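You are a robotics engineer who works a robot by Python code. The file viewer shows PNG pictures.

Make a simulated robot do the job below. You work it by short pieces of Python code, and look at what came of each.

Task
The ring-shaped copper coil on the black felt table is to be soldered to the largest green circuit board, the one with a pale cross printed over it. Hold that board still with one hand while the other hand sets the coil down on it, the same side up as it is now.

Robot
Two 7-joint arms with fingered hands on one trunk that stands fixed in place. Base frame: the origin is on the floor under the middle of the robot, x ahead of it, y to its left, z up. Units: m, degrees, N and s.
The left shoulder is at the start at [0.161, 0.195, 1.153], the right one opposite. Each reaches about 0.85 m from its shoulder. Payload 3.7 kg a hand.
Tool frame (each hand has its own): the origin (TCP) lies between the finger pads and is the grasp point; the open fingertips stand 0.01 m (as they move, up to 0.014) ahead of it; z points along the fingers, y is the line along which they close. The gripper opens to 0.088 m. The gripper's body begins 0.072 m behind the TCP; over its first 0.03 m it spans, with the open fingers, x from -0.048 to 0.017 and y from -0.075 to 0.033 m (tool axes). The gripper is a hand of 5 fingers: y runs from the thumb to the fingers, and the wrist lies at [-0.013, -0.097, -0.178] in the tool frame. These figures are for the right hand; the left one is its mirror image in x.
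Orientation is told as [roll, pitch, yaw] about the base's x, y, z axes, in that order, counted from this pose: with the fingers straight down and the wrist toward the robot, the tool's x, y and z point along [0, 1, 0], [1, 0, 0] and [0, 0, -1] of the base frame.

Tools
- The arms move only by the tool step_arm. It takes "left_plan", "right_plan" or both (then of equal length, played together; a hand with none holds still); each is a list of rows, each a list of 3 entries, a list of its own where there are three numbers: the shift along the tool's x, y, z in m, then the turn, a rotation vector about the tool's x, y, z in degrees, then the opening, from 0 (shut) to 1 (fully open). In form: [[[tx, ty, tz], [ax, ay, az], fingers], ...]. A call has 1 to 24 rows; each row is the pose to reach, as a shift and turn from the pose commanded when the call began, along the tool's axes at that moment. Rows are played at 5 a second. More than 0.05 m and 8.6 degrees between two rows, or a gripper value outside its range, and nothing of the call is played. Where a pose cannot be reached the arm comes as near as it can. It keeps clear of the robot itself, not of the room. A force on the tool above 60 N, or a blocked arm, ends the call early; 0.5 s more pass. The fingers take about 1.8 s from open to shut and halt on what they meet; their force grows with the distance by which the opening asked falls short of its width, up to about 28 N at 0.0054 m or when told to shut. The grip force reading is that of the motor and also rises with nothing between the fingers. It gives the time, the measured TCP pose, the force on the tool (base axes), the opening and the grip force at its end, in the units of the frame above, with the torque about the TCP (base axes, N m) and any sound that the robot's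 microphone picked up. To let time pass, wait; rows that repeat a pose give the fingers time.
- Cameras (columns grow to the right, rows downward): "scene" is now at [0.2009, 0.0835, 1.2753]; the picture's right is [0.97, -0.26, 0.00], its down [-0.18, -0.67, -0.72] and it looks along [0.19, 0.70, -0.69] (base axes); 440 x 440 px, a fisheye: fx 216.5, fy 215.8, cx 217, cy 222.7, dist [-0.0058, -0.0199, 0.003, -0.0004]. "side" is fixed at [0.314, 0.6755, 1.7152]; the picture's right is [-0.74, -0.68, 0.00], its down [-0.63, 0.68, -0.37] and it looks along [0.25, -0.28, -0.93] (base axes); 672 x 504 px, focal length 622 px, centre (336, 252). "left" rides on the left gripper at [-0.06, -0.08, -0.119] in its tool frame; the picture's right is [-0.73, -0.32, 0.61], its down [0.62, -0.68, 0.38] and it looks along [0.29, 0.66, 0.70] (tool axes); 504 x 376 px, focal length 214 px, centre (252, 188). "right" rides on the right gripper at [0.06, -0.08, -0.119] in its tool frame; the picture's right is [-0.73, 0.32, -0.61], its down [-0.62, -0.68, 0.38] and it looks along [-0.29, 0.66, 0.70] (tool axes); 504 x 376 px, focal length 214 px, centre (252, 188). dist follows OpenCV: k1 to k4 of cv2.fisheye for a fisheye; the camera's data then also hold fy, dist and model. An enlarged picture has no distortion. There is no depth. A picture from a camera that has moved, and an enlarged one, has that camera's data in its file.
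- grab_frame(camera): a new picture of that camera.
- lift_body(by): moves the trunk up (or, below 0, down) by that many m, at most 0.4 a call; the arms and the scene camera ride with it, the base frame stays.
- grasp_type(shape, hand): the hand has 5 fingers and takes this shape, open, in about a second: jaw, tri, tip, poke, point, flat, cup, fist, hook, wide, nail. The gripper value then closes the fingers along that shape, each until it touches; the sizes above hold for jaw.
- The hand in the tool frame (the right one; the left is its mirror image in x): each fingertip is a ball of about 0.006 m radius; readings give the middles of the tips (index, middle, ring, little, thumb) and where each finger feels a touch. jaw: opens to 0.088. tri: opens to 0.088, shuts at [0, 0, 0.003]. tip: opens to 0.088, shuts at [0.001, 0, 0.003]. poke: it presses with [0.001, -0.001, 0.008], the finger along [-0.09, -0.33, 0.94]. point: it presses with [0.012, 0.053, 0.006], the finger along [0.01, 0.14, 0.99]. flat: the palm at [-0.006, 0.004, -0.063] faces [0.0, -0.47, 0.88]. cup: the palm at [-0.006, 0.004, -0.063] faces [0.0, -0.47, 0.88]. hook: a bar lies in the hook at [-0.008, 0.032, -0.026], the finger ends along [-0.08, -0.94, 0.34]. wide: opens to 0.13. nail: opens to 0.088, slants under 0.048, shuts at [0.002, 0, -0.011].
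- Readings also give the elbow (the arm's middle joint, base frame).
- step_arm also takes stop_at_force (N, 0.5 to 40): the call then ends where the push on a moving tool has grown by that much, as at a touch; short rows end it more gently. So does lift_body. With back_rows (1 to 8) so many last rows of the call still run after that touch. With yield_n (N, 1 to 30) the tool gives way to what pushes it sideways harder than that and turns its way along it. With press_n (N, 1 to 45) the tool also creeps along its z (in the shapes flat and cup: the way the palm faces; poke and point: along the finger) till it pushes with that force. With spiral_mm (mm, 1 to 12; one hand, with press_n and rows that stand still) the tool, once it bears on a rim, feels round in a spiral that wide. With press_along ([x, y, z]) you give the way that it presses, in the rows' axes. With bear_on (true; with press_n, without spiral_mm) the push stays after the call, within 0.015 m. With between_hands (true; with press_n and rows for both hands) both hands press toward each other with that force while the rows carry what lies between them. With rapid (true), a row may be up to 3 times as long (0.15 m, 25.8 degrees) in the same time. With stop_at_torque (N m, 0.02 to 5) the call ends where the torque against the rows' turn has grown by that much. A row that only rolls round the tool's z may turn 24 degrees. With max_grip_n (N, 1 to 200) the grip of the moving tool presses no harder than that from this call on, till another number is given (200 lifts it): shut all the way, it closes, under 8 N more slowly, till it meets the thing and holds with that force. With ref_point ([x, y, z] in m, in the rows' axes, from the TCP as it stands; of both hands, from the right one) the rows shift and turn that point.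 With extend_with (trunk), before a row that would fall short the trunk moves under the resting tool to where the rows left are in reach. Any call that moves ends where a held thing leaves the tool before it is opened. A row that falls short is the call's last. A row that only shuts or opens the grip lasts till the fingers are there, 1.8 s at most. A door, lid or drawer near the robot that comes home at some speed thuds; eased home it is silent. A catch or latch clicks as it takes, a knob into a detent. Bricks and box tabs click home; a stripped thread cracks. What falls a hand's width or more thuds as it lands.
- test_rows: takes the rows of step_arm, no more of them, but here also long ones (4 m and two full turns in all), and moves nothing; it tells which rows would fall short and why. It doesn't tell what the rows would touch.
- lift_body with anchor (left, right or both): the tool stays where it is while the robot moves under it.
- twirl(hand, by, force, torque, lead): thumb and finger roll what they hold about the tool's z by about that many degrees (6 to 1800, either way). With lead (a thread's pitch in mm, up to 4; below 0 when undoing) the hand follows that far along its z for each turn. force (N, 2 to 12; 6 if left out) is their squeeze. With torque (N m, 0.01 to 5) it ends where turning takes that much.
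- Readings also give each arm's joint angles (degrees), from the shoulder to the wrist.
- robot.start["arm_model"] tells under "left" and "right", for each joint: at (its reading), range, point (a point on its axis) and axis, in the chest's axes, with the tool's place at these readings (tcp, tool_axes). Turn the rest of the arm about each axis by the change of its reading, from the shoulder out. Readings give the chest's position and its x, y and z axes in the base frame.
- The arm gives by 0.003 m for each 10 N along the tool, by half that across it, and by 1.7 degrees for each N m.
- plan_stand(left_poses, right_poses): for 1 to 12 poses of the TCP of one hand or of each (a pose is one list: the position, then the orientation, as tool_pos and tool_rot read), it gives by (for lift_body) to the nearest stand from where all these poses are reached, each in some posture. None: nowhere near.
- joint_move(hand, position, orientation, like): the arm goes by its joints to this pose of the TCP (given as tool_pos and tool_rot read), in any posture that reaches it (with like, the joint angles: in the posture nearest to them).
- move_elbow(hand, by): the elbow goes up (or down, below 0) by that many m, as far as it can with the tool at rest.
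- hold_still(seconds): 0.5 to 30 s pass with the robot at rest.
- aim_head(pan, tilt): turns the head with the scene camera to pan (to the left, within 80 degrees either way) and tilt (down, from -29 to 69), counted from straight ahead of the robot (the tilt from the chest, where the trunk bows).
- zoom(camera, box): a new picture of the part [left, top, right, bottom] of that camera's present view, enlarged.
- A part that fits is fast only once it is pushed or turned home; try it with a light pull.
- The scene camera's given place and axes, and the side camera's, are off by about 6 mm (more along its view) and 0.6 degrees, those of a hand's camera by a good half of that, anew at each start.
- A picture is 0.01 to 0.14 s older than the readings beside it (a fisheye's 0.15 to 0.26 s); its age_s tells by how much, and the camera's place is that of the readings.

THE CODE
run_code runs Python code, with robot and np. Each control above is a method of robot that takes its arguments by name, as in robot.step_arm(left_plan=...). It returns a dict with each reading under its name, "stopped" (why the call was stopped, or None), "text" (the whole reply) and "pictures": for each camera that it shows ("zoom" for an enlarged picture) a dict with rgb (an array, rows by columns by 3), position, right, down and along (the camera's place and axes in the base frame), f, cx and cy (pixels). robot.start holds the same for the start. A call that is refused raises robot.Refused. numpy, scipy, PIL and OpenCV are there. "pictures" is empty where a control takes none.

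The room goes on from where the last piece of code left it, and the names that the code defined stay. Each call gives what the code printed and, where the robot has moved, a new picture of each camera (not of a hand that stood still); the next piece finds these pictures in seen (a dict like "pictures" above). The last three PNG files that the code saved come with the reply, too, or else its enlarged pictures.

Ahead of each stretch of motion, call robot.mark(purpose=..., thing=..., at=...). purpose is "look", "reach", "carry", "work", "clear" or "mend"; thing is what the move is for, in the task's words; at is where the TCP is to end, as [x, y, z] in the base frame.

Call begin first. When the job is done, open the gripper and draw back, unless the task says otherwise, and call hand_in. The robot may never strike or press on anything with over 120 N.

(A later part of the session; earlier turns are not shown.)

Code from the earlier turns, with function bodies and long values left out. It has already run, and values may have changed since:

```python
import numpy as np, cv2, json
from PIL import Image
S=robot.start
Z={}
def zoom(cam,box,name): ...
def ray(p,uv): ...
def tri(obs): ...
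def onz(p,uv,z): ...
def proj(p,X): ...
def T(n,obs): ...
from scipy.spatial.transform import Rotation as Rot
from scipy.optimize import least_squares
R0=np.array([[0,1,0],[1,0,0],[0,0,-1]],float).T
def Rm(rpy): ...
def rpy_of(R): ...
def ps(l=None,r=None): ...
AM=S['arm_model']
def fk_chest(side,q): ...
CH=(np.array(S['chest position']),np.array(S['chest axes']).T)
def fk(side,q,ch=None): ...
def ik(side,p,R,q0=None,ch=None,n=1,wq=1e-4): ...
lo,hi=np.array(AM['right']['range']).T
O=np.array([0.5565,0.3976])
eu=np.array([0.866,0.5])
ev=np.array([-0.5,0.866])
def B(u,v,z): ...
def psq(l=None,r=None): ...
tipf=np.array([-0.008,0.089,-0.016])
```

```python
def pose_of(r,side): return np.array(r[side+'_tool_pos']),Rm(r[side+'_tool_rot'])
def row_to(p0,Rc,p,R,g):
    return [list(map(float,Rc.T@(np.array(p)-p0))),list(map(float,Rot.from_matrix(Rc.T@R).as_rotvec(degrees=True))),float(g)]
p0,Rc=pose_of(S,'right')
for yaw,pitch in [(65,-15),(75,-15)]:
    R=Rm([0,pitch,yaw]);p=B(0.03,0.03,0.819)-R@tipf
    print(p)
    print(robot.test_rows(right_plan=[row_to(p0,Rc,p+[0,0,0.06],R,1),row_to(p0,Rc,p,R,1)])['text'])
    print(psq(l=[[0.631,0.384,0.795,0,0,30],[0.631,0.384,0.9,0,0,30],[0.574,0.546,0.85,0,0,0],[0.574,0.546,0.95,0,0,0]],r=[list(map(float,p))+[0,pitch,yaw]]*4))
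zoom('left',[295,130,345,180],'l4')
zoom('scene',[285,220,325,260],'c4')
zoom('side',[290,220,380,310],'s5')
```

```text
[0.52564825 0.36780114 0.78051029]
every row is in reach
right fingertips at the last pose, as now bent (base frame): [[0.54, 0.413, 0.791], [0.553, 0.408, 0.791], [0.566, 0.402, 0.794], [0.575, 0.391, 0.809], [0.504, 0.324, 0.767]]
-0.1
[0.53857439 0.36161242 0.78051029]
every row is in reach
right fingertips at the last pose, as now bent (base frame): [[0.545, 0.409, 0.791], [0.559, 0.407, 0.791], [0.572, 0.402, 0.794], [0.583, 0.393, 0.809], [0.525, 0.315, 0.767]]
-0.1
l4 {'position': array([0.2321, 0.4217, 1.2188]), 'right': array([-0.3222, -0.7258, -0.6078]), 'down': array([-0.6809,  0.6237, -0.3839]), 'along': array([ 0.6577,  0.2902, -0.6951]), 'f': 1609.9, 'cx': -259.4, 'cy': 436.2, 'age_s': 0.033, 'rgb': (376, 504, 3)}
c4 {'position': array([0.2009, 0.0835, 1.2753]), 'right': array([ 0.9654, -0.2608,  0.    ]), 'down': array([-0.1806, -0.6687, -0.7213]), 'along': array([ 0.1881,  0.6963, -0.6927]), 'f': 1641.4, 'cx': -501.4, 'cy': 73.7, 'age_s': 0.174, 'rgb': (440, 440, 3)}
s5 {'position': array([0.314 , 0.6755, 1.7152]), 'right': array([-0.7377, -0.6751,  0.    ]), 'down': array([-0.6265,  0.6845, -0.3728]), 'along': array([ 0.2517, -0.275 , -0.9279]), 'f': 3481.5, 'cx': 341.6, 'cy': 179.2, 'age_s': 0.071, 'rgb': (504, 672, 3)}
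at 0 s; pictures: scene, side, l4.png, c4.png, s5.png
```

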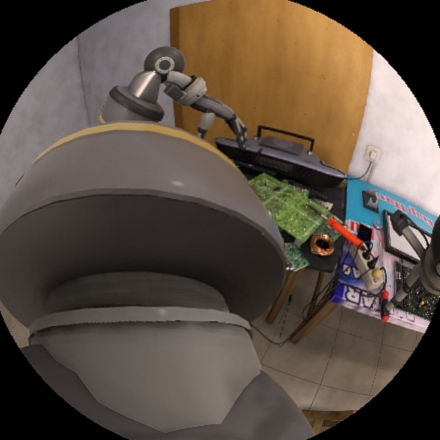

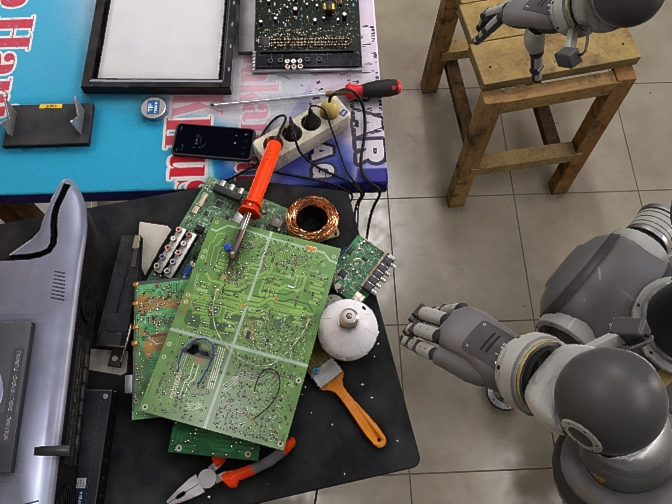

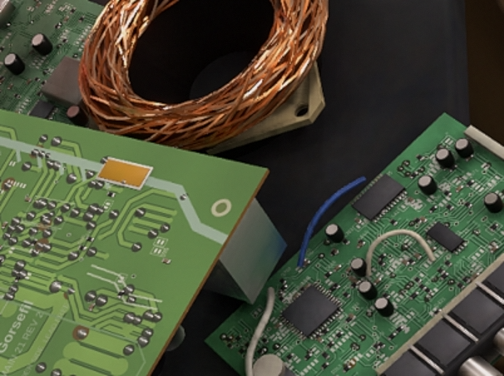

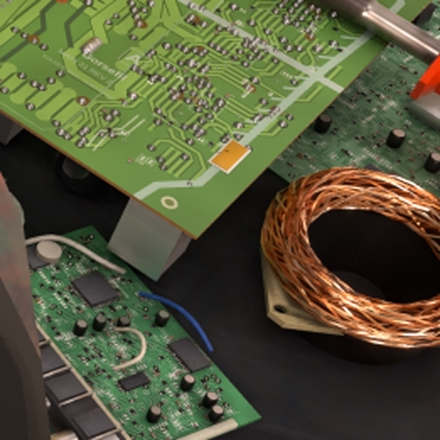

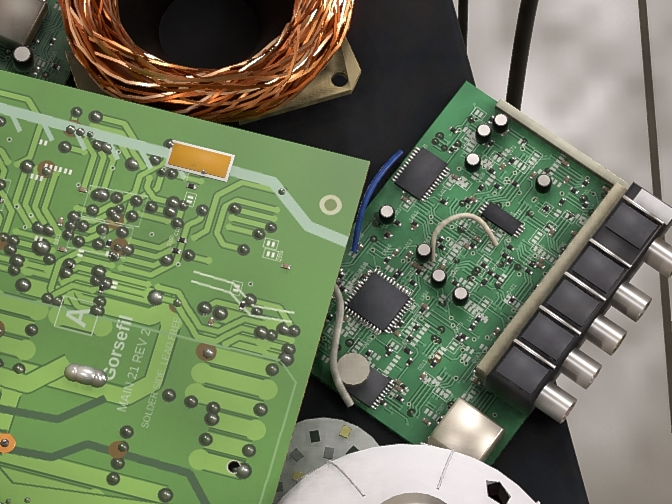

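```python
OBS={
'pad':[('s5',(200,160)),('l4',(125,172)),('c4',(229,156))],
'ring':[('s5',(329,205)),('l4',(221,207)),('c4',(169,202))],
'corner':[('s5',(368,160)),('l4',(269,168)),('c4',(195,236))],
'platehole':[('s5',(339,79)),('l4',(303,109)),('c4',(280,309))],
'smallcorner':[('s5',(468,82)),('l4',(446,112)),('c4',(261,419))],
'chip':[('s5',(378,303)),('l4',(312,312)),('c4',(95,288))],
'blob':[('s5',(87,372)),('c4',(94,47)),('l2',(354,151))],
'orange1':[('s2',(389,333)),('l2',(314,180)),('c3',(216,269))],
'orange2':[('s2',(278,355)),('l2',(245,190)),('c3',(222,225))],
'orange3':[('s2',(215,262)),('l2',(232,126)),('c3',(296,225))],
'crosstop':[('s2',(370,133)),('l2',(350,32)),('c3',(376,317))],
'collar':[('s1',(42,146)),('l1',(7,153)),('c2',(283,2))],
'capA':[('s1',(101,176)),('l1',(108,191)),('c2',(256,130)),('r1',(147,126))],
'farring':[('s3',(50,326)),('c3',(97,78))],
'blue1':[('s3',(162,213)),('c3',(135,119))],
'bulbtop':[('s2',(635,388)),('l2',(406,228))],
'wwend':[('s2',(501,402)),('l2',(372,240))],
'legfoot':[('l4',(251,303)),('c4',(157,280))],
}
camof=lambda n:{'s':'side','c':'scene','l':'left','r':'right'}[n[0]]
CAMS=['side','scene','left','right'];SIG={'side':(0.005,0.5),'scene':(0.005,0.5),'left':(0.003,0.3),'right':(0.003,0.3)}
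def corr(p,c):
    q=dict(p);Rc=np.c_[p['right'],p['down'],p['along']]
    q['position']=np.array(p['position'])+Rc@c[:3];R=Rc@Rot.from_rotvec(c[3:]).as_matrix()
    q['right'],q['down'],q['along']=R.T;return q
def BA(OBS):
    names=list(OBS);X0=np.array([tri(OBS[n])[0] for n in names])
    def f(x):
        C={c:x[6*i:6*i+6] for i,c in enumerate(CAMS)};X=x[24:].reshape(-1,3);r=[]
        for c in CAMS: r+=list(C[c][:3]/SIG[c][0])+list(C[c][3:]/np.radians(SIG[c][1]))
        for n,Xi in zip(names,X):
            for im,uv in OBS[n]: r+=list((proj(corr(Z[im],C[camof(im)]),Xi)[0]-uv)/2.0)
        return np.array(r)
    r=least_squares(f,np.r_[np.zeros(24),X0.ravel()],loss='soft_l1',x_scale=0.01)
    C={c:r.x[6*i:6*i+6] for i,c in enumerate(CAMS)}
    for c in CAMS: print(c,(C[c][:3]*1000).round(1),np.degrees(C[c][3:]).round(2))
    X=dict(zip(names,r.x[24:].reshape(-1,3)))
    for n in names: print(n,X[n].round(4),[np.round(np.linalg.norm(proj(corr(Z[im],C[camof(im)]),X[n])[0]-uv),1).item() for im,uv in OBS[n]])
    return C,X
C,X=BA(OBS)
ZC=lambda n:corr(Z[n],C[camof(n)])
# ring silhouettes
SIL={'s4':dict(o=[(120,237),(135,185),(175,137),(230,108),(290,100),(350,113),(410,157),(443,205),(451,250),(440,300),(400,345),(340,380),(170,355),(132,300)],i=[(186,245),(205,195),(250,166),(300,158),(350,180),(386,240),(370,290),(330,320),(280,330),(230,317),(196,285)]),
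'l3':dict(o=[(118,230),(130,175),(175,122),(230,94),(280,86),(330,97),(360,135),(366,165),(355,210),(315,258),(255,294)],i=[(167,222),(185,175),(225,145),(270,134),(300,147),(311,175),(295,215),(250,247),(205,256),(178,245)]),
'c2':dict(o=[(65,185),(80,145),(115,123),(160,118),(215,130),(265,163),(292,205),(298,240),(285,273),(250,295),(200,299),(150,284)],i=[(112,185),(125,165),(160,159),(205,172),(240,203),(248,228),(235,248),(200,253),(160,242),(125,215)]),
'r2':dict(o=[(0,27),(100,38),(200,82),(270,145),(308,205),(312,250),(285,295),(220,322),(140,331)],i=[(0,105),(60,103),(140,120),(205,160),(234,205),(220,243),(170,260),(90,260),(30,245)])}
th=np.linspace(0,2*np.pi,360,endpoint=False)
def ringres(x,SIL,cams):
    c=x[:3];Rr,rr=x[3],x[4];n=np.array([x[5],x[6],1]);n/=np.linalg.norm(n)
    a=np.cross([0,1,0],n);a/=np.linalg.norm(a);b=np.cross(n,a)
    pts=c+Rr*(np.outer(np.cos(th),a)+np.outer(np.sin(th),b));r=[]
    for im,d in SIL.items():
        p=cams(im)
        for uv in d['o']+d['i']:
            o,dd=ray(p,uv);v=pts-o;r.append(np.min(np.linalg.norm(v-np.outer(v@dd,dd),axis=1))-rr)
    return np.array(r)*1000
r=least_squares(lambda x:ringres(x,SIL,ZC),[0.631,0.384,0.794,0.034,0.008,0,0],x_scale=0.01,loss='soft_l1')
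print(r.x.round(4),np.std(r.fun))
for z in (0.755,0.76,0.765):
    print(z,onz(ZC('s4'),(288,291),z).round(4),onz(ZC('l3'),(272,240),z).round(4),onz(ZC('r2'),(108,243),z).round(4))
print('base outer',[np.linalg.norm((onz(ZC('r2'),uv,0.76)-r.x[:3])[:2]).round(4) for uv in [(150,353),(80,343),(230,335)]],[np.linalg.norm((onz(ZC('c2'),uv,0.76)-r.x[:3])[:2]).round(4) for uv in [(180,315),(130,303),(220,305)]])
```

```text
side [ 1.8  0.5 -0.6] [ 0.04  0.25 -0.31]
scene [-0.3 -2.7 -2.9] [0.32 0.03 0.23]
left [0.7 0.2 1.8] [ 0.02 -0.    0.03]
right [ 0.  -0.3 -0.1] [ 0.02 -0.    0.02]
pad [0.5845 0.4291 0.8223] [0.2, 0.5, 0.8]
ring [0.5494 0.4145 0.822 ] [0.3, 0.5, 0.3]
corner [0.5503 0.3972 0.8213] [1.4, 0.9, 1.7]
platehole [0.5809 0.3759 0.7947] [0.2, 0.5, 0.8]
smallcorner [0.5581 0.345  0.7765] [1.2, 1.9, 1.1]
chip [0.5303 0.4141 0.7776] [0.3, 0.6, 0.7]
blob [0.5635 0.4954 0.8254] [0.4, 0.8, 1.5]
orange1 [0.5655 0.5249 0.8261] [0.1, 0.3, 0.2]
orange2 [0.5939 0.5657 0.827 ] [0.5, 0.5, 1.5]
orange3 [0.6469 0.5543 0.8247] [0.7, 0.5, 1.5]
crosstop [0.6437 0.4591 0.8211] [4.9, 1.1, 2.7]
collar [0.7022 0.4436 0.8349] [0.5, 1.0, 0.6]
capA [0.6986 0.423  0.7822] [0.8, 1.0, 0.8, 0.1]
farring [0.5854 0.7605 0.8359] [0.6, 1.3]
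blue1 [0.5874 0.6979 0.8339] [0.7, 1.5]
bulbtop [0.4571 0.4837 0.8887] [0.0, 0.0]
wwend [0.5069 0.5141 0.8267] [0.1, 0.2]
legfoot [0.5637 0.4262 0.7563] [3.2, 17.6]
[ 0.6252  0.3845  0.8018  0.0332  0.008  -0.0165 -0.0407] 0.7455813626400587
0.755 [0.6312 0.379  0.755 ] [0.641  0.3832 0.755 ] [0.6364 0.3999 0.755 ]
0.76 [0.6296 0.3805 0.76  ] [0.6366 0.3836 0.76  ] [0.6339 0.3966 0.76  ]
0.765 [0.6279 0.382  0.765 ] [0.6322 0.384  0.765 ] [0.6313 0.3934 0.765 ]
base outer [np.float64(0.0208), np.float64(0.0212), np.float64(0.0237)] [np.float64(0.0214), np.float64(0.0171), np.float64(0.0293)]
at 0 s; pictures: none, as the robot has not moved
```

```python
def show(r,sides=('left','right')):
    print('t',r['time'],'stopped',r['stopped'])
    for s in sides:
        print(s,{k[len(s)+1:]:v for k,v in r.items() if k.startswith(s+'_')})
    print({k:v for k,v in r.items() if not k.startswith(('left_','right_')) and k not in('text','pictures','time','stopped')})
robot.mark(purpose='reach',thing='copper coil and green circuit board',at=[0.3126,0.4828,0.996])
r=robot.lift_body(by=-0.1);print(r['text'])
r=robot.grasp_type(shape='wide',hand='left')
r=robot.grasp_type(shape='flat',hand='right');print(r['text']);LAST=r
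```

```text
time: 1.8
left_tool_pos: [0.3109, 0.4827, 0.9974]
left_tool_rot: [0.0, -0.2, 0.2]
left_ft_force: [0.2, 0.7, -0.3]
left_moment: [0.0, -0.01, 0.02]
left_width: 0.0876
left_finger_force: 0.0
left_shape: jaw
left_fingertips: [[-0.0049, 0.0489, 0.0022], [0.0087, 0.0505, 0.004], [0.0224, 0.0498, -0.0011], [0.0359, 0.0481, -0.0163], [0.0004, -0.0498, 0.0006]]
left_joint angles: [-12.2, 42.2, 114.7, 129.5, 106.4, -108.7, -5.4]
left_elbow: [0.0515, 0.4405, 0.9225]
right_tool_pos: [0.5203, 0.0928, 0.9216]
right_tool_rot: [-0.1, 0.0, 0.0]
right_ft_force: [-0.3, 0.9, -0.3]
right_moment: [-0.02, 0.06, -0.02]
right_width: 0.0878
right_finger_force: 0.1
right_shape: jaw
right_fingertips: [[0.0048, 0.049, 0.0026], [-0.0089, 0.0498, 0.003], [-0.0228, 0.0498, -0.0002], [-0.0361, 0.0484, -0.0154], [0.0001, -0.0506, 0.0006]]
right_joint angles: [138.7, 4.3, -84.8, 128.1, -112.1, 109.5, -61.4]
right_elbow: [0.5708, -0.1899, 1.0944]
trunk travel left (down, up): [-0.075, 0.34]
chest position: [0.2263, 0.0002, 1.0593]
chest axes: [[0.757, 0.0001, -0.6534], [0.0, 1.0, 0.0001], [0.6534, 0.0, 0.757]]
head pan, tilt: [74.9, 43.8]
time: 3.7
left_tool_pos: [0.3112, 0.4822, 0.9995]
left_tool_rot: [0.0, 0.0, 0.2]
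left_ft_force: [0.1, -0.2, -0.1]
left_moment: [0.02, 0.02, -0.01]
left_width: 0.1302
left_finger_force: 0.0
left_shape: wide
left_fingertips: [[-0.0047, 0.0698, -0.0113], [0.0091, 0.0709, -0.0104], [0.0231, 0.0707, -0.0153], [0.0374, 0.0642, -0.0314], [0.0003, -0.0709, -0.0131]]
left_joint angles: [-12.3, 42.2, 114.6, 129.6, 106.3, -108.7, -5.3]
left_elbow: [0.0515, 0.4405, 0.9225]
right_tool_pos: [0.5208, 0.0945, 0.9201]
right_tool_rot: [-0.1, 0.3, 0.0]
right_ft_force: [0.3, -0.3, -0.2]
right_moment: [0.0, 0.0, 0.02]
right_width: 0.0001
right_finger_force: 0.1
right_shape: flat
right_fingertips: [[0.0109, 0.0785, -0.0167], [-0.009, 0.0865, -0.0117], [-0.0272, 0.0781, -0.0161], [-0.0441, 0.0595, -0.0264], [0.0404, 0.0429, -0.0368]]
right_joint angles: [138.6, 4.4, -84.8, 128.0, -112.1, 109.4, -61.6]
right_elbow: [0.5756, -0.1918, 1.0936]
trunk travel left (down, up): [-0.075, 0.34]
chest position: [0.226, -0.0005, 1.0599]
chest axes: [[0.7561, 0.0, -0.6545], [0.0, 1.0, 0.0], [0.6545, 0.0, 0.7561]]
head pan, tilt: [74.9, 43.8]
at 4 s; pictures: scene, right, left, side
```

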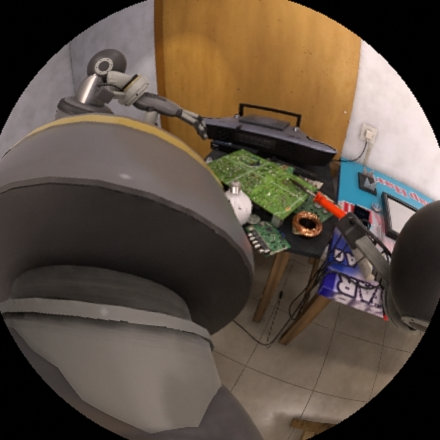

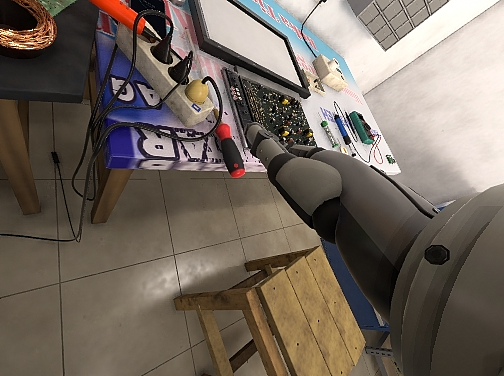

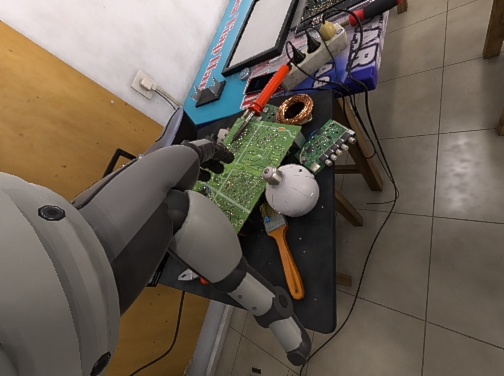

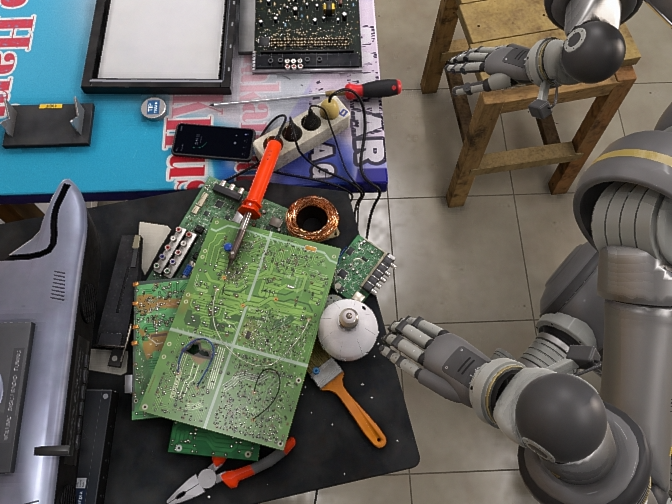

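```python
CH=(np.array(LAST['chest position']),np.array(LAST['chest axes']).T)
zoom('left',[265,85,335,155],'l5')
zoom('scene',[270,190,330,250],'c5')
zoom('right',[0,0,90,70],'r5')
```

```text
l5 {'position': array([0.2315, 0.4224, 1.1174]), 'right': array([-0.3226, -0.7286, -0.6043]), 'down': array([-0.6832,  0.621 , -0.3841]), 'along': array([ 0.6551,  0.289 , -0.6981]), 'f': 1149.9, 'cx': -5.8, 'cy': 553.3, 'age_s': 0.017, 'rgb': (376, 504, 3)}
c5 {'position': array([0.3037, 0.0834, 1.1595]), 'right': array([ 0.9653, -0.2612,  0.    ]), 'down': array([-0.1809, -0.6686, -0.7213]), 'along': array([ 0.1884,  0.6962, -0.6927]), 'f': 1322.2, 'cx': -331.0, 'cy': 238.5, 'age_s': 0.158, 'rgb': (440, 440, 3)}
r5 {'position': array([0.4419, 0.152 , 1.0382]), 'right': array([ 0.3244, -0.7251,  0.6075]), 'down': array([-0.6842, -0.6233, -0.3787]), 'along': array([ 0.6533, -0.2928, -0.6982]), 'f': 1149.9, 'cx': 1353.6, 'cy': 1009.8, 'age_s': 0.018, 'rgb': (376, 504, 3)}
at 4 s; pictures: l5.png, c5.png, r5.png
```

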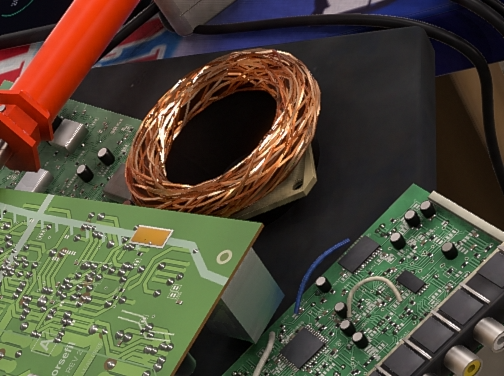

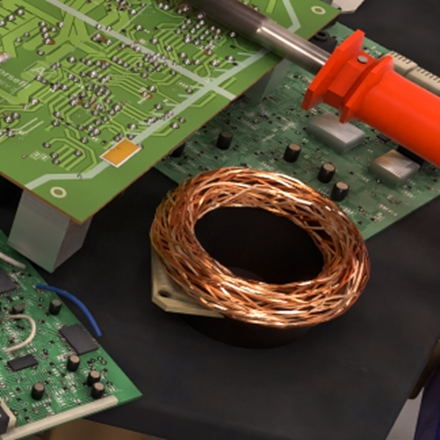

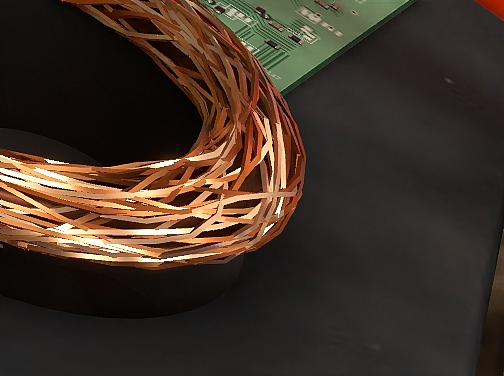

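```python
OBS['pad']+=[('l5',(151,235)),('c5',(120,152))]
OBS['ring']+=[('l5',(224,257)),('c5',(58,192))]
OBS['corner']+=[('l5',(262,223)),('c5',(81,221))]
OBS['platehole']+=[('l5',(298,184)),('c5',(164,293))]
OBS['smallcorner']+=[('l5',(414,183)),('c5',(142,395))]
OBS['chip']+=[('l5',(301,348))]
OBS['collar']+=[('c5',(362,60))]
OBS['capA']+=[('c5',(341,186)),('l5',(103,152))]
OBS['legfoot']=[('l4',(251,303)),('l5',(256,343)),('c5',(8,243)),('c4',(108,248))]
del OBS['crosstop']
C,X=BA(OBS)
SIL['l5']=dict(o=[(126,175),(140,125),(180,80),(225,55),(270,49),(305,65),(320,100),(312,140),(280,185),(235,213)],i=[(164,165),(180,128),(215,99),(252,89),(274,102),(272,130),(245,162),(205,184),(175,183)])
SIL['c5']=dict(o=[(151,230),(165,195),(200,172),(245,167),(300,182),(345,212),(369,260),(360,295),(330,319),(280,328),(230,318)],i=[(195,230),(207,212),(245,206),(290,220),(318,245),(323,265),(305,281),(265,283),(225,268),(202,247)])
SIL['r5']=dict(o=[(230,35),(275,85),(302,150),(300,200),(270,240),(220,262),(150,268),(70,264)],i=[(90,20),(150,60),(195,105),(200,135),(170,160),(110,166),(30,155)])
r=least_squares(lambda x:ringres(x,SIL,ZC),[0.631,0.384,0.794,0.034,0.008,0,0],x_scale=0.01,loss='soft_l1')
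print(r.x.round(4),np.std(r.fun));RING=r.x
for zt in (0.762,0.766,0.77):
  print(zt,'base',[np.linalg.norm((onz(ZC(im),uv,zt)-RING[:3])[:2]).round(4).item() for im,uv in [('r2',(150,353)),('r2',(230,335)),('r5',(140,319)),('r5',(235,285)),('r5',(20,300)),('c5',(255,348)),('c5',(195,330)),('c5',(305,333))]])
# iron handle end and axis
print('iron',tri([(ZC('s0'),(336,5)),(ZC('c1'),(300,178))]))
for p in ([0.625,0.385,0.80],[0.625,0.385,0.90]):
  for yaw in (20,30,40):
    e,q=ik('left',np.array(p),Rm([0,0,yaw]),q0=LAST['left_joint angles'])[0]
    print(p,yaw,round(e,4),q.round(0),fk('left',q)[2][[3,5]].round(3).tolist())
```

```text
side [-0.5  1.6 -4.6] [-0.14  0.03 -0.33]
scene [ 0.7  9.7 -1.3] [ 1.1  -0.11  0.  ]
left [-0.9  0.   0.5] [-0.49 -0.09  0.35]
right [0.1 0.3 0.2] [-0.03  0.02 -0.02]
pad [0.589  0.4339 0.8128] [0.1, 1.4, 0.8, 0.6, 0.4]
ring [0.5536 0.4189 0.8119] [0.5, 1.8, 0.1, 1.0, 0.3]
corner [0.5544 0.4013 0.8112] [1.3, 1.6, 1.5, 1.1, 0.4]
platehole [0.5853 0.38   0.7844] [0.7, 1.4, 0.5, 0.7, 0.5]
smallcorner [0.5624 0.3486 0.7657] [1.1, 0.7, 0.4, 0.6, 0.6]
chip [0.5341 0.4189 0.767 ] [0.1, 1.6, 1.4, 1.0]
blob [0.5676 0.5011 0.8165] [0.7, 1.3, 2.4]
orange1 [0.5694 0.5312 0.8178] [0.4, 1.1, 0.7]
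orange2 [0.5979 0.5726 0.8194] [0.6, 1.0, 1.3]
orange3 [0.6515 0.5611 0.817 ] [0.7, 0.9, 1.2]
collar [0.7081 0.4488 0.8263] [0.7, 0.9, 0.7, 0.2]
capA [0.7042 0.4284 0.773 ] [0.8, 2.1, 0.4, 0.1, 0.9, 0.6]
farring [0.5884 0.7694 0.8307] [0.5, 1.2]
blue1 [0.5908 0.7062 0.8278] [0.7, 1.6]
bulbtop [0.4595 0.489  0.8817] [0.3, 0.3]
wwend [0.5097 0.5203 0.8189] [0.5, 0.6]
legfoot [0.5448 0.4308 0.7752] [1.2, 2.0, 0.9, 0.7]
[ 0.6299  0.389   0.7923  0.0335  0.0081 -0.0277 -0.0435] 0.7232472002799645
0.762 base [0.03, 0.0293, 0.0288, 0.0294, 0.0288, 0.0289, 0.0292, 0.0301]
0.766 base [0.0329, 0.0315, 0.0325, 0.031, 0.0326, 0.0327, 0.0333, 0.0311]
0.77 base [0.0358, 0.0338, 0.0363, 0.0331, 0.0365, 0.0367, 0.0375, 0.0327]
iron (array([0.7449, 0.3645, 0.8173]), [0.0113, 0.0113])
[0.625, 0.385, 0.8] 20 0.0 [-15.  91.  41. 127.  47. -62.  71.] [[0.276, 0.527, 1.043], [0.53, 0.364, 0.978]]
[0.625, 0.385, 0.8] 30 0.0 [-53.  93.  81. 127.  44. -71.  82.] [[0.29, 0.525, 1.038], [0.535, 0.347, 0.978]]
[0.625, 0.385, 0.8] 40 0.0 [-55.  96.  83. 127.  44. -79.  92.] [[0.306, 0.522, 1.036], [0.543, 0.332, 0.978]]
[0.625, 0.385, 0.9] 20 0.0 [-40.  90.  87. 128.  62. -75.  61.] [[0.27, 0.527, 1.05], [0.53, 0.364, 1.078]]
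[0.625, 0.385, 0.9] 30 0.0 [-41.  92.  88. 129.  59. -82.  72.] [[0.284, 0.526, 1.052], [0.535, 0.347, 1.078]]
[0.625, 0.385, 0.9] 40 0.0 [-43.  95.  89. 128.  57. -90.  83.] [[0.301, 0.523, 1.053], [0.543, 0.332, 1.078]]
at 4 s; pictures: none, as the robot has not moved
```

```python
from scipy.spatial.transform import Slerp
from math import comb
def bez(ctrl,s):
    n=len(ctrl)-1;ctrl=np.array(ctrl,float)
    return sum(comb(n,i)*(1-s)**(n-i)*s**i*ctrl[i] for i in range(n+1))
def path(side,ctrl,R1,g0,g1,n,ease=0.6,start=None):
    p0,Rc=start or pose_of(LAST,side)
    ctrl=[p0]+[np.array(c,float) for c in ctrl]
    ss=np.linspace(0,1,400);pts=np.array([bez(ctrl,s) for s in ss]);L=np.r_[0,np.cumsum(np.linalg.norm(np.diff(pts,axis=0),axis=1))]
    sl=Slerp([0,1],Rot.from_matrix([Rc,R1]));rows=[];poses=[]
    for i in range(1,n+1):
        t=i/n;a=(1-ease)*t+ease*(3*t*t-2*t**3);a=min(a,1.0)
        p=bez(ctrl,np.interp(a*L[-1],L,ss)) if L[-1]>1e-6 else p0
        R=sl(a).as_matrix();rows.append(row_to(p0,Rc,p,R,g0+(g1-g0)*a));poses.append((p,R))
    d=np.diff(np.array([[0,0,0]]+[x[0] for x in rows]),axis=0)
    print('max step',np.linalg.norm(d,axis=1).max().round(4),'turn total',np.linalg.norm(rows[-1][1]).round(1))
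    return rows,poses
tgt=[0.625,0.386,0.885]
rows,poses=path('left',[[0.52,0.42,1.0],[0.62,0.388,0.98],tgt],Rm([0,0,30]),1.0,0.85,12)
print([p.round(3).tolist() for p,_ in poses])
t=robot.test_rows(left_plan=rows);print(t['text'])
if 'every row is in reach' in t['text']:
    robot.mark(purpose='reach',thing='copper coil',at=[0.629,0.388,0.79])
    LAST=robot.step_arm(left_plan=rows);show(LAST)
```

```text
max step 0.041 turn total 29.8
[[0.328, 0.477, 0.999], [0.352, 0.47, 0.999], [0.382, 0.461, 0.999], [0.417, 0.451, 0.997], [0.454, 0.439, 0.995], [0.493, 0.427, 0.99], [0.532, 0.416, 0.982], [0.567, 0.404, 0.969], [0.596, 0.395, 0.95], [0.615, 0.389, 0.926], [0.623, 0.387, 0.902], [0.625, 0.386, 0.885]]
every row is in reach
left fingertips at the last pose, as now bent (base frame): [[0.688, 0.416, 0.895], [0.682, 0.429, 0.894], [0.675, 0.441, 0.898], [0.662, 0.45, 0.914], [0.564, 0.35, 0.896]]
t 6.6 stopped None
left {'tool_pos': [0.6237, 0.3845, 0.882], 'tool_rot': [0.0, 0.1, 29.6], 'ft_force': [-0.9, -0.1, 0.2], 'moment': [-0.04, 0.03, -0.01], 'width': 0.1103, 'finger_force': 0.0, 'shape': 'wide', 'fingertips': [[-0.005, 0.0609, -0.0045], [0.0095, 0.0627, -0.0026], [0.0233, 0.0625, -0.0057], [0.0355, 0.0584, -0.0238], [0.0001, -0.0619, -0.0054]], 'joint angles': [-41.6, 92.0, 85.5, 129.3, 56.7, -80.3, 73.5], 'elbow': [0.2818, 0.5277, 1.0494]}
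right {'tool_pos': [0.5213, 0.0944, 0.9202], 'tool_rot': [-0.1, -0.1, 0.1], 'ft_force': [0.9, 0.2, -0.6], 'moment': [0.0, 0.02, 0.01], 'width': 0.0001, 'finger_force': 0.0, 'shape': 'flat', 'fingertips': [[0.0109, 0.0785, -0.0167], [-0.0095, 0.0891, -0.0159], [-0.0279, 0.0818, -0.02], [-0.0452, 0.061, -0.0277], [0.034, 0.0479, -0.0393]], 'joint angles': [139.4, 4.4, -85.0, 128.1, -111.9, 109.2, -61.3], 'elbow': [0.5717, -0.1923, 1.0972]}
{"left joints allow a turn about the tool's z of": [230.0, -100.0], 'the right forearm leant on something, up to 9 N': '', 'trunk travel left (down, up)': [-0.075, 0.34], 'chest position': [0.2262, 0.0005, 1.0597], 'chest axes': [[0.7537, 0.0, -0.6573], [0.0, 1.0, 0.0], [0.6573, 0.0, 0.7537]], 'head pan, tilt': [74.9, 43.8]}
at 7 s; pictures: scene, left, side
```

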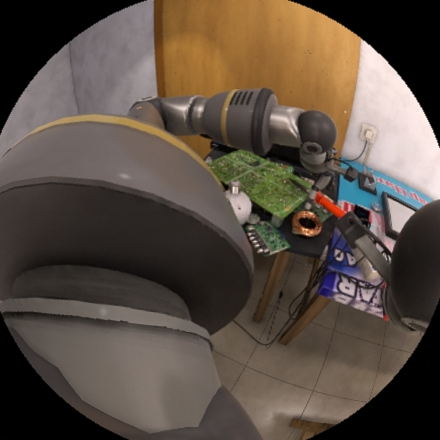

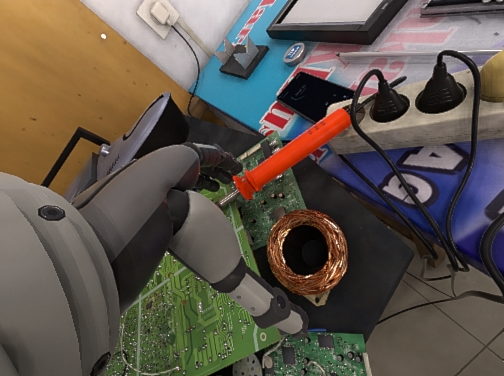

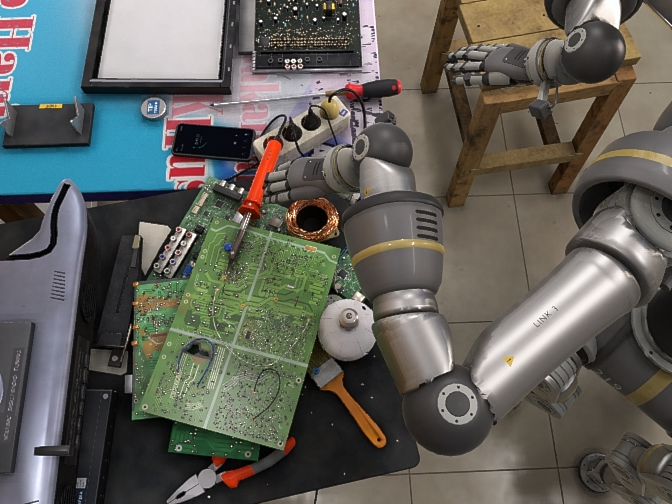

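```python
print(LAST['text'])
CH=(np.array(LAST['chest position']),np.array(LAST['chest axes']).T)
print(fk('right',LAST['right_joint angles'])[2].round(3))
zoom('side',[480,0,672,190],'sx')
zoom('left',[240,190,380,330],'l6')
zoom('left',[200,80,380,260],'l7')
```

```text
time: 6.6
left_tool_pos: [0.6237, 0.3845, 0.882]
left_tool_rot: [0.0, 0.1, 29.6]
left_ft_force: [-0.9, -0.1, 0.2]
left_moment: [-0.04, 0.03, -0.01]
left_width: 0.1103
left_finger_force: 0.0
left_shape: wide
left_fingertips: [[-0.005, 0.0609, -0.0045], [0.0095, 0.0627, -0.0026], [0.0233, 0.0625, -0.0057], [0.0355, 0.0584, -0.0238], [0.0001, -0.0619, -0.0054]]
left_joint angles: [-41.6, 92.0, 85.5, 129.3, 56.7, -80.3, 73.5]
left_elbow: [0.2818, 0.5277, 1.0494]
right_tool_pos: [0.5213, 0.0944, 0.9202]
right_tool_rot: [-0.1, -0.1, 0.1]
right_ft_force: [0.9, 0.2, -0.6]
right_moment: [0.0, 0.02, 0.01]
right_width: 0.0001
right_finger_force: 0.0
right_shape: flat
right_fingertips: [[0.0109, 0.0785, -0.0167], [-0.0095, 0.0891, -0.0159], [-0.0279, 0.0818, -0.02], [-0.0452, 0.061, -0.0277], [0.034, 0.0479, -0.0393]]
right_joint angles: [139.4, 4.4, -85.0, 128.1, -111.9, 109.2, -61.3]
right_elbow: [0.5717, -0.1923, 1.0972]
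left joints allow a turn about the tool's z of: [230.0, -100.0]
the right forearm leant on something, up to 9 N
trunk travel left (down, up): [-0.075, 0.34]
chest position: [0.2262, 0.0005, 1.0597]
chest axes: [[0.7537, 0.0, -0.6573], [0.0, 1.0, 0.0], [0.6573, 0.0, 0.7537]]
head pan, tilt: [74.9, 43.8]
[[ 0.241 -0.124  1.047]
 [ 0.241 -0.194  1.047]
 [ 0.34  -0.202  1.061]
 [ 0.571 -0.19   1.097]
 [ 0.541 -0.092  1.101]
 [ 0.424  0.081  1.099]
 [ 0.457  0.081  1.055]]
sx {'position': array([0.314 , 0.6755, 1.7152]), 'right': array([-0.7377, -0.6751,  0.    ]), 'down': array([-0.6265,  0.6845, -0.3728]), 'along': array([ 0.2517, -0.275 , -0.9279]), 'f': 1649.1, 'cx': -219.3, 'cy': 668.5, 'age_s': 0.057, 'rgb': (504, 672, 3)}
l6 {'position': array([0.5859, 0.2922, 1.0029]), 'right': array([ 0.0788, -0.7907, -0.6072]), 'down': array([-0.9014,  0.2036, -0.3821]), 'along': array([ 0.4258,  0.5774, -0.6966]), 'f': 575.0, 'cx': 96.2, 'cy': -5.4, 'age_s': 0.02, 'rgb': (376, 504, 3)}
l7 {'position': array([0.5859, 0.2922, 1.0029]), 'right': array([ 0.0788, -0.7907, -0.6072]), 'down': array([-0.9014,  0.2036, -0.3821]), 'along': array([ 0.4258,  0.5774, -0.6966]), 'f': 447.2, 'cx': 172.6, 'cy': 225.6, 'age_s': 0.02, 'rgb': (376, 504, 3)}
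at 7 s; pictures: sx.png, l6.png, l7.png
```

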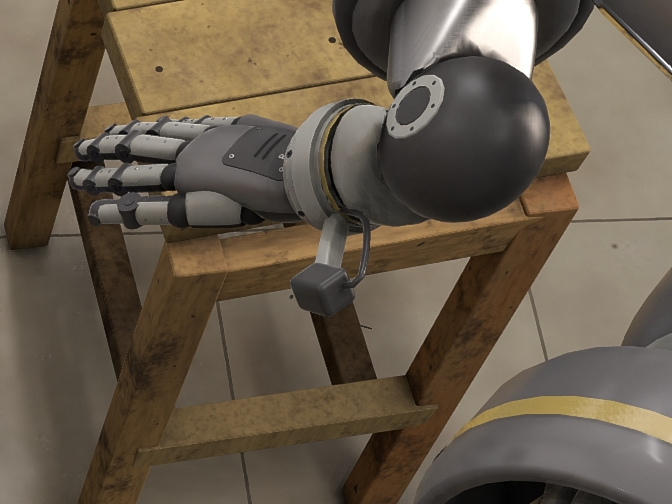

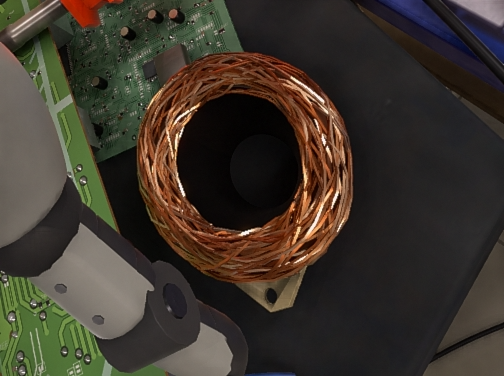

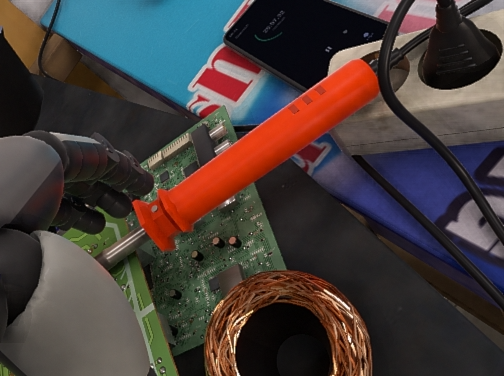

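```python
OBS['platehole']+=[('l6',(271,296))]
OBS['collar']+=[('l7',(153,208))]
OBS['capA']+=[('l6',(176,13)),('l7',(233,240))]
OBS['capB']=[('l6',(127,32)),('c5',(293,149)),('l5',(83,168)),('l1',(84,208))]
C,X=BA(OBS)
SIL['l6']=dict(o=[(137,160),(146,110),(180,68),(230,52),(280,60),(325,95),(348,145),(353,190),(335,240),(295,274),(250,283),(200,268),(160,228)],i=[(176,160),(188,118),(215,97),(250,94),(282,113),(300,155),(297,200),(272,223),(240,231),(205,218),(184,190)])
r=least_squares(lambda x:ringres(x,SIL,ZC),RING,x_scale=0.01,loss='soft_l1')
print(r.x.round(4),np.std(r.fun));RING=r.x
for rad in (0.0335,):
  for nm,cam in (('corr',ZC),('raw',lambda n:Z[n])):
    r=least_squares(lambda x:ringres(np.r_[x,rad,0.008,RING[5:]],{'l6':SIL['l6']},cam),RING[:3],x_scale=0.01);print(nm,r.x.round(4),np.std(r.fun))
print('hole bottom',tri([(ZC('l6'),(262,171)),(ZC('s4'),(288,291)),(ZC('r2'),(108,243))]))
print('iron vent',tri([(ZC('l7'),(306,100)),(ZC('r1'),(377,142))]))
q0=LAST['right_joint angles']
for p,rpy in [([0.56,0.09,0.87],[0,-12,35]),([0.55,0.11,0.87],[0,-12,45]),([0.55,0.25,0.87],[0,-12,60]),(B(0.03,0.03,0.82)-Rm([0,-12,70])@tipf,[0,-12,70])]:
    e,q=ik('right',np.array(p),Rm(rpy),q0=q0)[0];q0=q
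    print(np.round(p,3),rpy,round(e,4),q.round(0),fk('right',q)[2][[3,4,5]].round(3).tolist())
```

```text
side [ 1.2  1.3 -3.5] [-0.23  0.12 -0.57]
scene [-2.1  6.  -1.2] [ 0.83 -0.12 -0.08]
left [ 0.8 -0.8 -0.7] [-0.74 -0.14  0.11]
right [-1.4  0.6 -0.9] [-0.   -0.14 -0.08]
pad [0.5846 0.4336 0.8158] [0.2, 1.8, 0.6, 1.5, 0.3]
ring [0.5493 0.4185 0.815 ] [0.2, 2.4, 0.3, 1.9, 0.1]
corner [0.5502 0.4011 0.8144] [1.6, 2.0, 1.9, 2.2, 0.5]
platehole [0.5806 0.3799 0.7881] [1.9, 1.6, 0.3, 1.9, 0.7, 5.7]
smallcorner [0.5584 0.3487 0.7692] [1.5, 1.5, 0.6, 1.5, 0.8]
chip [0.53   0.4183 0.7705] [0.2, 1.3, 1.2, 1.2]
blob [0.5631 0.5003 0.8194] [0.6, 1.0, 1.9]
orange1 [0.5648 0.5301 0.8205] [0.2, 0.7, 0.5]
orange2 [0.5931 0.5715 0.8218] [0.5, 0.7, 1.3]
orange3 [0.6465 0.5602 0.8194] [0.7, 0.7, 1.1]
collar [0.703  0.4489 0.8292] [1.0, 1.1, 1.1, 0.6, 3.8]
capA [0.6995 0.4284 0.7756] [0.3, 1.7, 0.7, 0.3, 1.5, 1.8, 1.0, 0.9]
farring [0.5833 0.7675 0.8321] [0.5, 1.1]
blue1 [0.5858 0.7045 0.8296] [0.8, 1.7]
bulbtop [0.4561 0.4877 0.8839] [0.7, 0.8]
wwend [0.5057 0.519  0.8214] [0.2, 0.2]
legfoot [0.5406 0.4302 0.7786] [1.7, 2.8, 0.8, 0.3]
capB [0.6813 0.4413 0.7916] [11.3, 5.7, 5.3, 4.6]
[ 0.6251  0.389   0.7954  0.0334  0.0081 -0.0204 -0.047 ] 0.7864488506710371
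corr [0.624  0.3877 0.7978] 0.8277816076423083
raw [0.6265 0.3882 0.7978] 0.873837771531367
hole bottom (array([0.6244, 0.3898, 0.7701]), [0.0012, 0.0005, 0.001])
iron vent (array([0.7571, 0.3632, 0.8105]), [0.0007, 0.0007])
[0.56 0.09 0.87] [0, -12, 35] 0.0 [ 137.   20.  -99.  136. -142.   77.  -89.] [[0.562, -0.283, 1.073], [0.548, -0.182, 1.056], [0.459, 0.004, 1.024]]
[0.55 0.11 0.87] [0, -12, 45] 0.0 [ 137.   20. -100.  135. -141.   68.  -97.] [[0.563, -0.281, 1.074], [0.55, -0.18, 1.058], [0.466, 0.008, 1.024]]
[0.55 0.25 0.87] [0, -12, 60] 0.0 [ 136.    0.  -98.  111. -134.   54. -111.] [[0.573, -0.165, 1.073], [0.567, -0.063, 1.058], [0.495, 0.13, 1.024]]
[0.531 0.363 0.786] [0, -12, 70] 0.0 [ 127.  -19. -105.   85. -135.   40. -121.] [[0.546, -0.06, 1.017], [0.55, 0.039, 0.991], [0.498, 0.234, 0.94]]
at 7 s; pictures: none, as the robot has not moved
```

```python
G=np.array([0.6255,0.3885,0.7955])-0.003*np.r_[ev,0];RG=Rm([0,0,29])
lrows,_=path('left',[G+[0,0,0.03]],RG,0.85,0.775,8)
rrows,_=path('right',[[0.55,0.09,0.89],[0.555,0.11,0.87]],Rm([0,-12,45]),1,1,8)
t=robot.test_rows(left_plan=lrows,right_plan=rrows);print(t['text'])
if 'every row is in reach' in t['text'] and 'short' not in t['text']:
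    robot.mark(purpose='reach',thing='copper coil',at=list(map(float,G)))
    LAST=robot.step_arm(left_plan=lrows,right_plan=rrows);print(LAST['text'])
```

```text
max step 0.0091 turn total 0.6
max step 0.0104 turn total 46.4
every row is in reach
left fingertips at the last pose, as now bent (base frame): [[0.684, 0.412, 0.832], [0.678, 0.425, 0.83], [0.671, 0.437, 0.833], [0.662, 0.447, 0.85], [0.574, 0.357, 0.831]]
right fingertips at the last pose, as now bent (base frame): [[0.6, 0.167, 0.902], [0.621, 0.161, 0.904], [0.629, 0.142, 0.906], [0.626, 0.114, 0.91], [0.559, 0.16, 0.918]]
time: 8.5
left_tool_pos: [0.6286, 0.3875, 0.8271]
left_tool_rot: [0.0, 0.0, 29.2]
left_ft_force: [-0.1, 0.0, -0.3]
left_moment: [0.0, 0.01, -0.01]
left_width: 0.0996
left_finger_force: 0.1
left_shape: wide
left_fingertips: [[-0.0049, 0.0556, -0.0022], [0.0093, 0.0558, 0.0002], [0.0229, 0.0571, -0.0042], [0.0364, 0.0536, -0.0207], [0.0002, -0.057, -0.002]]
left_joint angles: [-46.0, 92.4, 79.4, 127.9, 49.0, -72.8, 77.3]
left_elbow: [0.2918, 0.5258, 1.0439]
right_tool_pos: [0.5555, 0.1082, 0.8697]
right_tool_rot: [-0.1, -11.9, 44.9]
right_ft_force: [0.3, 0.1, -0.3]
right_moment: [0.0, 0.02, 0.01]
right_width: 0.0001
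right_finger_force: 0.0
right_shape: flat
right_fingertips: [[0.0087, 0.0776, -0.0171], [-0.0095, 0.0891, -0.0159], [-0.0279, 0.0818, -0.02], [-0.0452, 0.061, -0.0277], [0.034, 0.0479, -0.0393]]
right_joint angles: [138.5, 20.2, -100.5, 134.2, -140.4, 67.2, -96.2]
right_elbow: [0.5622, -0.2825, 1.0785]
left joints allow a turn about the tool's z of: [230.0, -100.0]
right joints allow a turn about the tool's z of: [300.0, -50.0]
trunk travel left (down, up): [-0.075, 0.34]
chest position: [0.2278, 0.0005, 1.0571]
chest axes: [[0.7512, -0.0001, -0.66], [0.0, 1.0, -0.0002], [0.66, 0.0001, 0.7512]]
head pan, tilt: [74.9, 43.8]
at 9 s; pictures: scene, right, left, side
```

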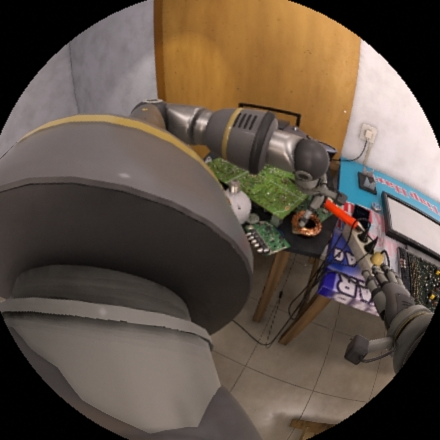

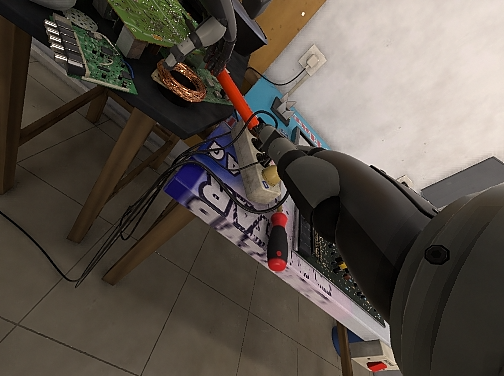

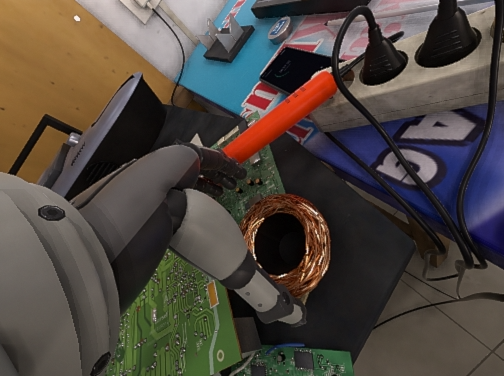

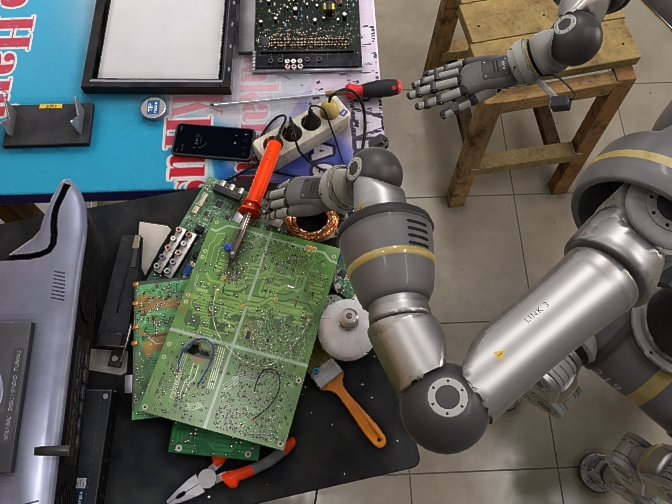

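```python
CH=(np.array(LAST['chest position']),np.array(LAST['chest axes']).T)
def tips(r,side):
    p,R=pose_of(r,side);return p+np.array(r[side+'_fingertips'])@R.T
def overlay(n,ptsets,cam=None):
    im=Z[n]['rgb'].copy();cam=cam or ZC(n)
    for pts,col,rad in ptsets:
        for uv in proj(cam,pts): cv2.circle(im,(int(round(uv[0])),int(round(uv[1]))),rad,col,1)
    Image.fromarray(im).save(n+'.png')
ring=RING[:3]+RING[3]*np.c_[np.cos(th[::10]),np.sin(th[::10]),0*th[::10]]
zoom('left',[180,150,370,340],'l8');zoom('right',[130,10,260,130],'r8');zoom('scene',[280,175,350,245],'c8')
for n in ('l8','r8','c8'): overlay(n,[(ring,(0,255,255),2),(tips(LAST,'left'),(255,0,255),5)])
```

```text
l8 {'position': array([0.5887, 0.2962, 0.9468]), 'right': array([ 0.0739, -0.7912, -0.607 ]), 'down': array([-0.8991,  0.2105, -0.3839]), 'along': array([ 0.4315,  0.5741, -0.6959]), 'f': 423.6, 'cx': 206.5, 'cy': 75.2, 'age_s': 0.018, 'rgb': (376, 504, 3)}
r8 {'position': array([0.4404, 0.0781, 0.9681]), 'right': array([ 0.6473, -0.3802,  0.6606]), 'down': array([ 0.0228, -0.8566, -0.5155]), 'along': array([ 0.7619,  0.3488, -0.5458]), 'f': 670.8, 'cx': 430.6, 'cy': 557.7, 'age_s': 0.019, 'rgb': (376, 504, 3)}
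c8 {'position': array([0.3058, 0.0836, 1.1568]), 'right': array([ 0.9653, -0.2612,  0.    ]), 'down': array([-0.1809, -0.6687, -0.7212]), 'along': array([ 0.1884,  0.6961, -0.6928]), 'f': 1034.8, 'cx': -310.7, 'cy': 292.8, 'age_s': 0.159, 'rgb': (440, 440, 3)}
at 9 s; pictures: l8.png, r8.png, c8.png
```

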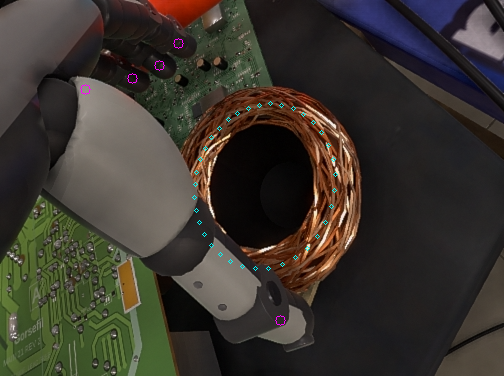

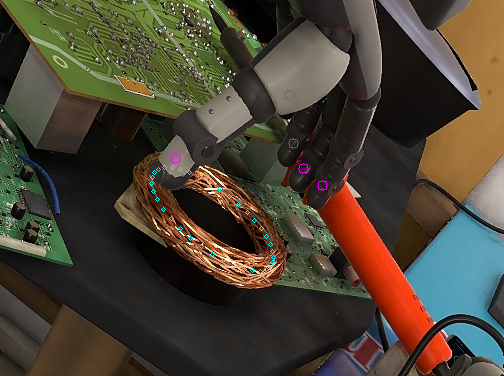

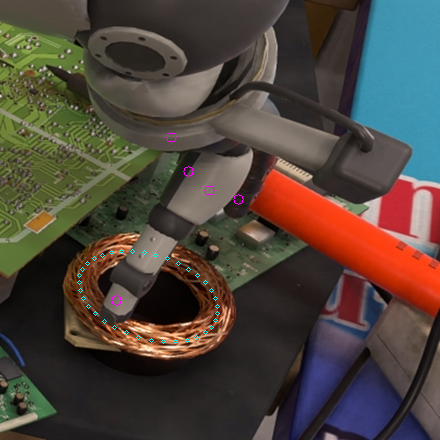

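```python
G=np.array([0.6268,0.3850,0.7965])
lrows,_=path('left',[G],RG,0.775,0.775,5,ease=0.3)
robot.mark(purpose='reach',thing='copper coil',at=list(map(float,G)))
LAST=robot.step_arm(left_plan=lrows,stop_at_force=4);show(LAST,['left'])
if LAST['stopped'] is None:
    LAST=robot.step_arm(left_plan=[[[0,0,0],[0,0,0],0.5]],max_grip_n=14);print(LAST['text'])
```

```text
max step 0.007 turn total 0.2
t 10.2 stopped None
left {'tool_pos': [0.6255, 0.3843, 0.7977], 'tool_rot': [0.0, 0.0, 29.2], 'ft_force': [-1.1, 0.3, -0.2], 'moment': [-0.01, -0.01, 0.0], 'width': 0.0995, 'finger_force': 0.1, 'shape': 'wide', 'fingertips': [[-0.0049, 0.0556, -0.0022], [0.0093, 0.0558, 0.0002], [0.0229, 0.0571, -0.0042], [0.0364, 0.0536, -0.0207], [0.0002, -0.057, -0.002]], 'joint angles': [-48.4, 93.3, 75.9, 127.5, 44.3, -69.8, 81.2], 'elbow': [0.2889, 0.5277, 1.0381]}
{"left joints allow a turn about the tool's z of": [230.0, -100.0], 'trunk travel left (down, up)': [-0.075, 0.34], 'chest position': [0.2278, 0.0004, 1.0571], 'chest axes': [[0.7512, 0.0, -0.6601], [0.0, 1.0, -0.0001], [0.6601, 0.0, 0.7512]], 'head pan, tilt': [74.9, 43.8]}
time: 11.8
left_tool_pos: [0.6278, 0.3853, 0.7979]
left_tool_rot: [0.0, 0.1, 29.2]
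left_ft_force: [0.9, 1.3, 1.3]
left_mean force: [0.34, -0.31, 0.41]
left_moment: [-0.03, 0.05, -0.01]
left_width: 0.071
left_finger_force: 13.6
left_shape: wide
left_fingertips: [[-0.0053, 0.036, 0.0038], [0.0095, 0.0371, 0.0039], [0.0235, 0.0346, 0.0003], [0.0358, 0.0327, -0.0096], [-0.0002, -0.0462, 0.003]]
left_touch: [[-0.0063, 0.0356, -0.006], [0.0089, 0.0346, 0.0014], [0.0215, 0.031, -0.0008], -, [-0.0006, -0.041, -0.0039]]
left_joint angles: [-48.3, 93.3, 76.0, 127.4, 44.5, -69.8, 81.0]
left_elbow: [0.2889, 0.5277, 1.0381]
right_tool_pos: [0.5554, 0.108, 0.8699]
right_tool_rot: [0.1, -12.0, 44.7]
right_ft_force: [0.2, 0.0, 0.1]
right_mean force: [0.19, -0.06, 0.09]
right_moment: [-0.02, 0.01, 0.02]
right_width: 0.0001
right_finger_force: 0.1
right_shape: flat
right_fingertips: [[0.0087, 0.0776, -0.0171], [-0.0095, 0.0891, -0.0159], [-0.0279, 0.0818, -0.02], [-0.0452, 0.061, -0.0277], [0.034, 0.0479, -0.0393]]
right_joint angles: [138.5, 20.2, -100.5, 134.2, -140.4, 67.2, -96.1]
right_elbow: [0.5622, -0.2825, 1.0785]
left joints allow a turn about the tool's z of: [230.0, -100.0]
trunk travel left (down, up): [-0.075, 0.34]
chest position: [0.2277, 0.0004, 1.0572]
chest axes: [[0.7514, 0.0, -0.6598], [0.0, 1.0, 0.0], [0.6598, 0.0, 0.7514]]
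head pan, tilt: [74.9, 43.8]
at 12 s; pictures: scene, left, side
```

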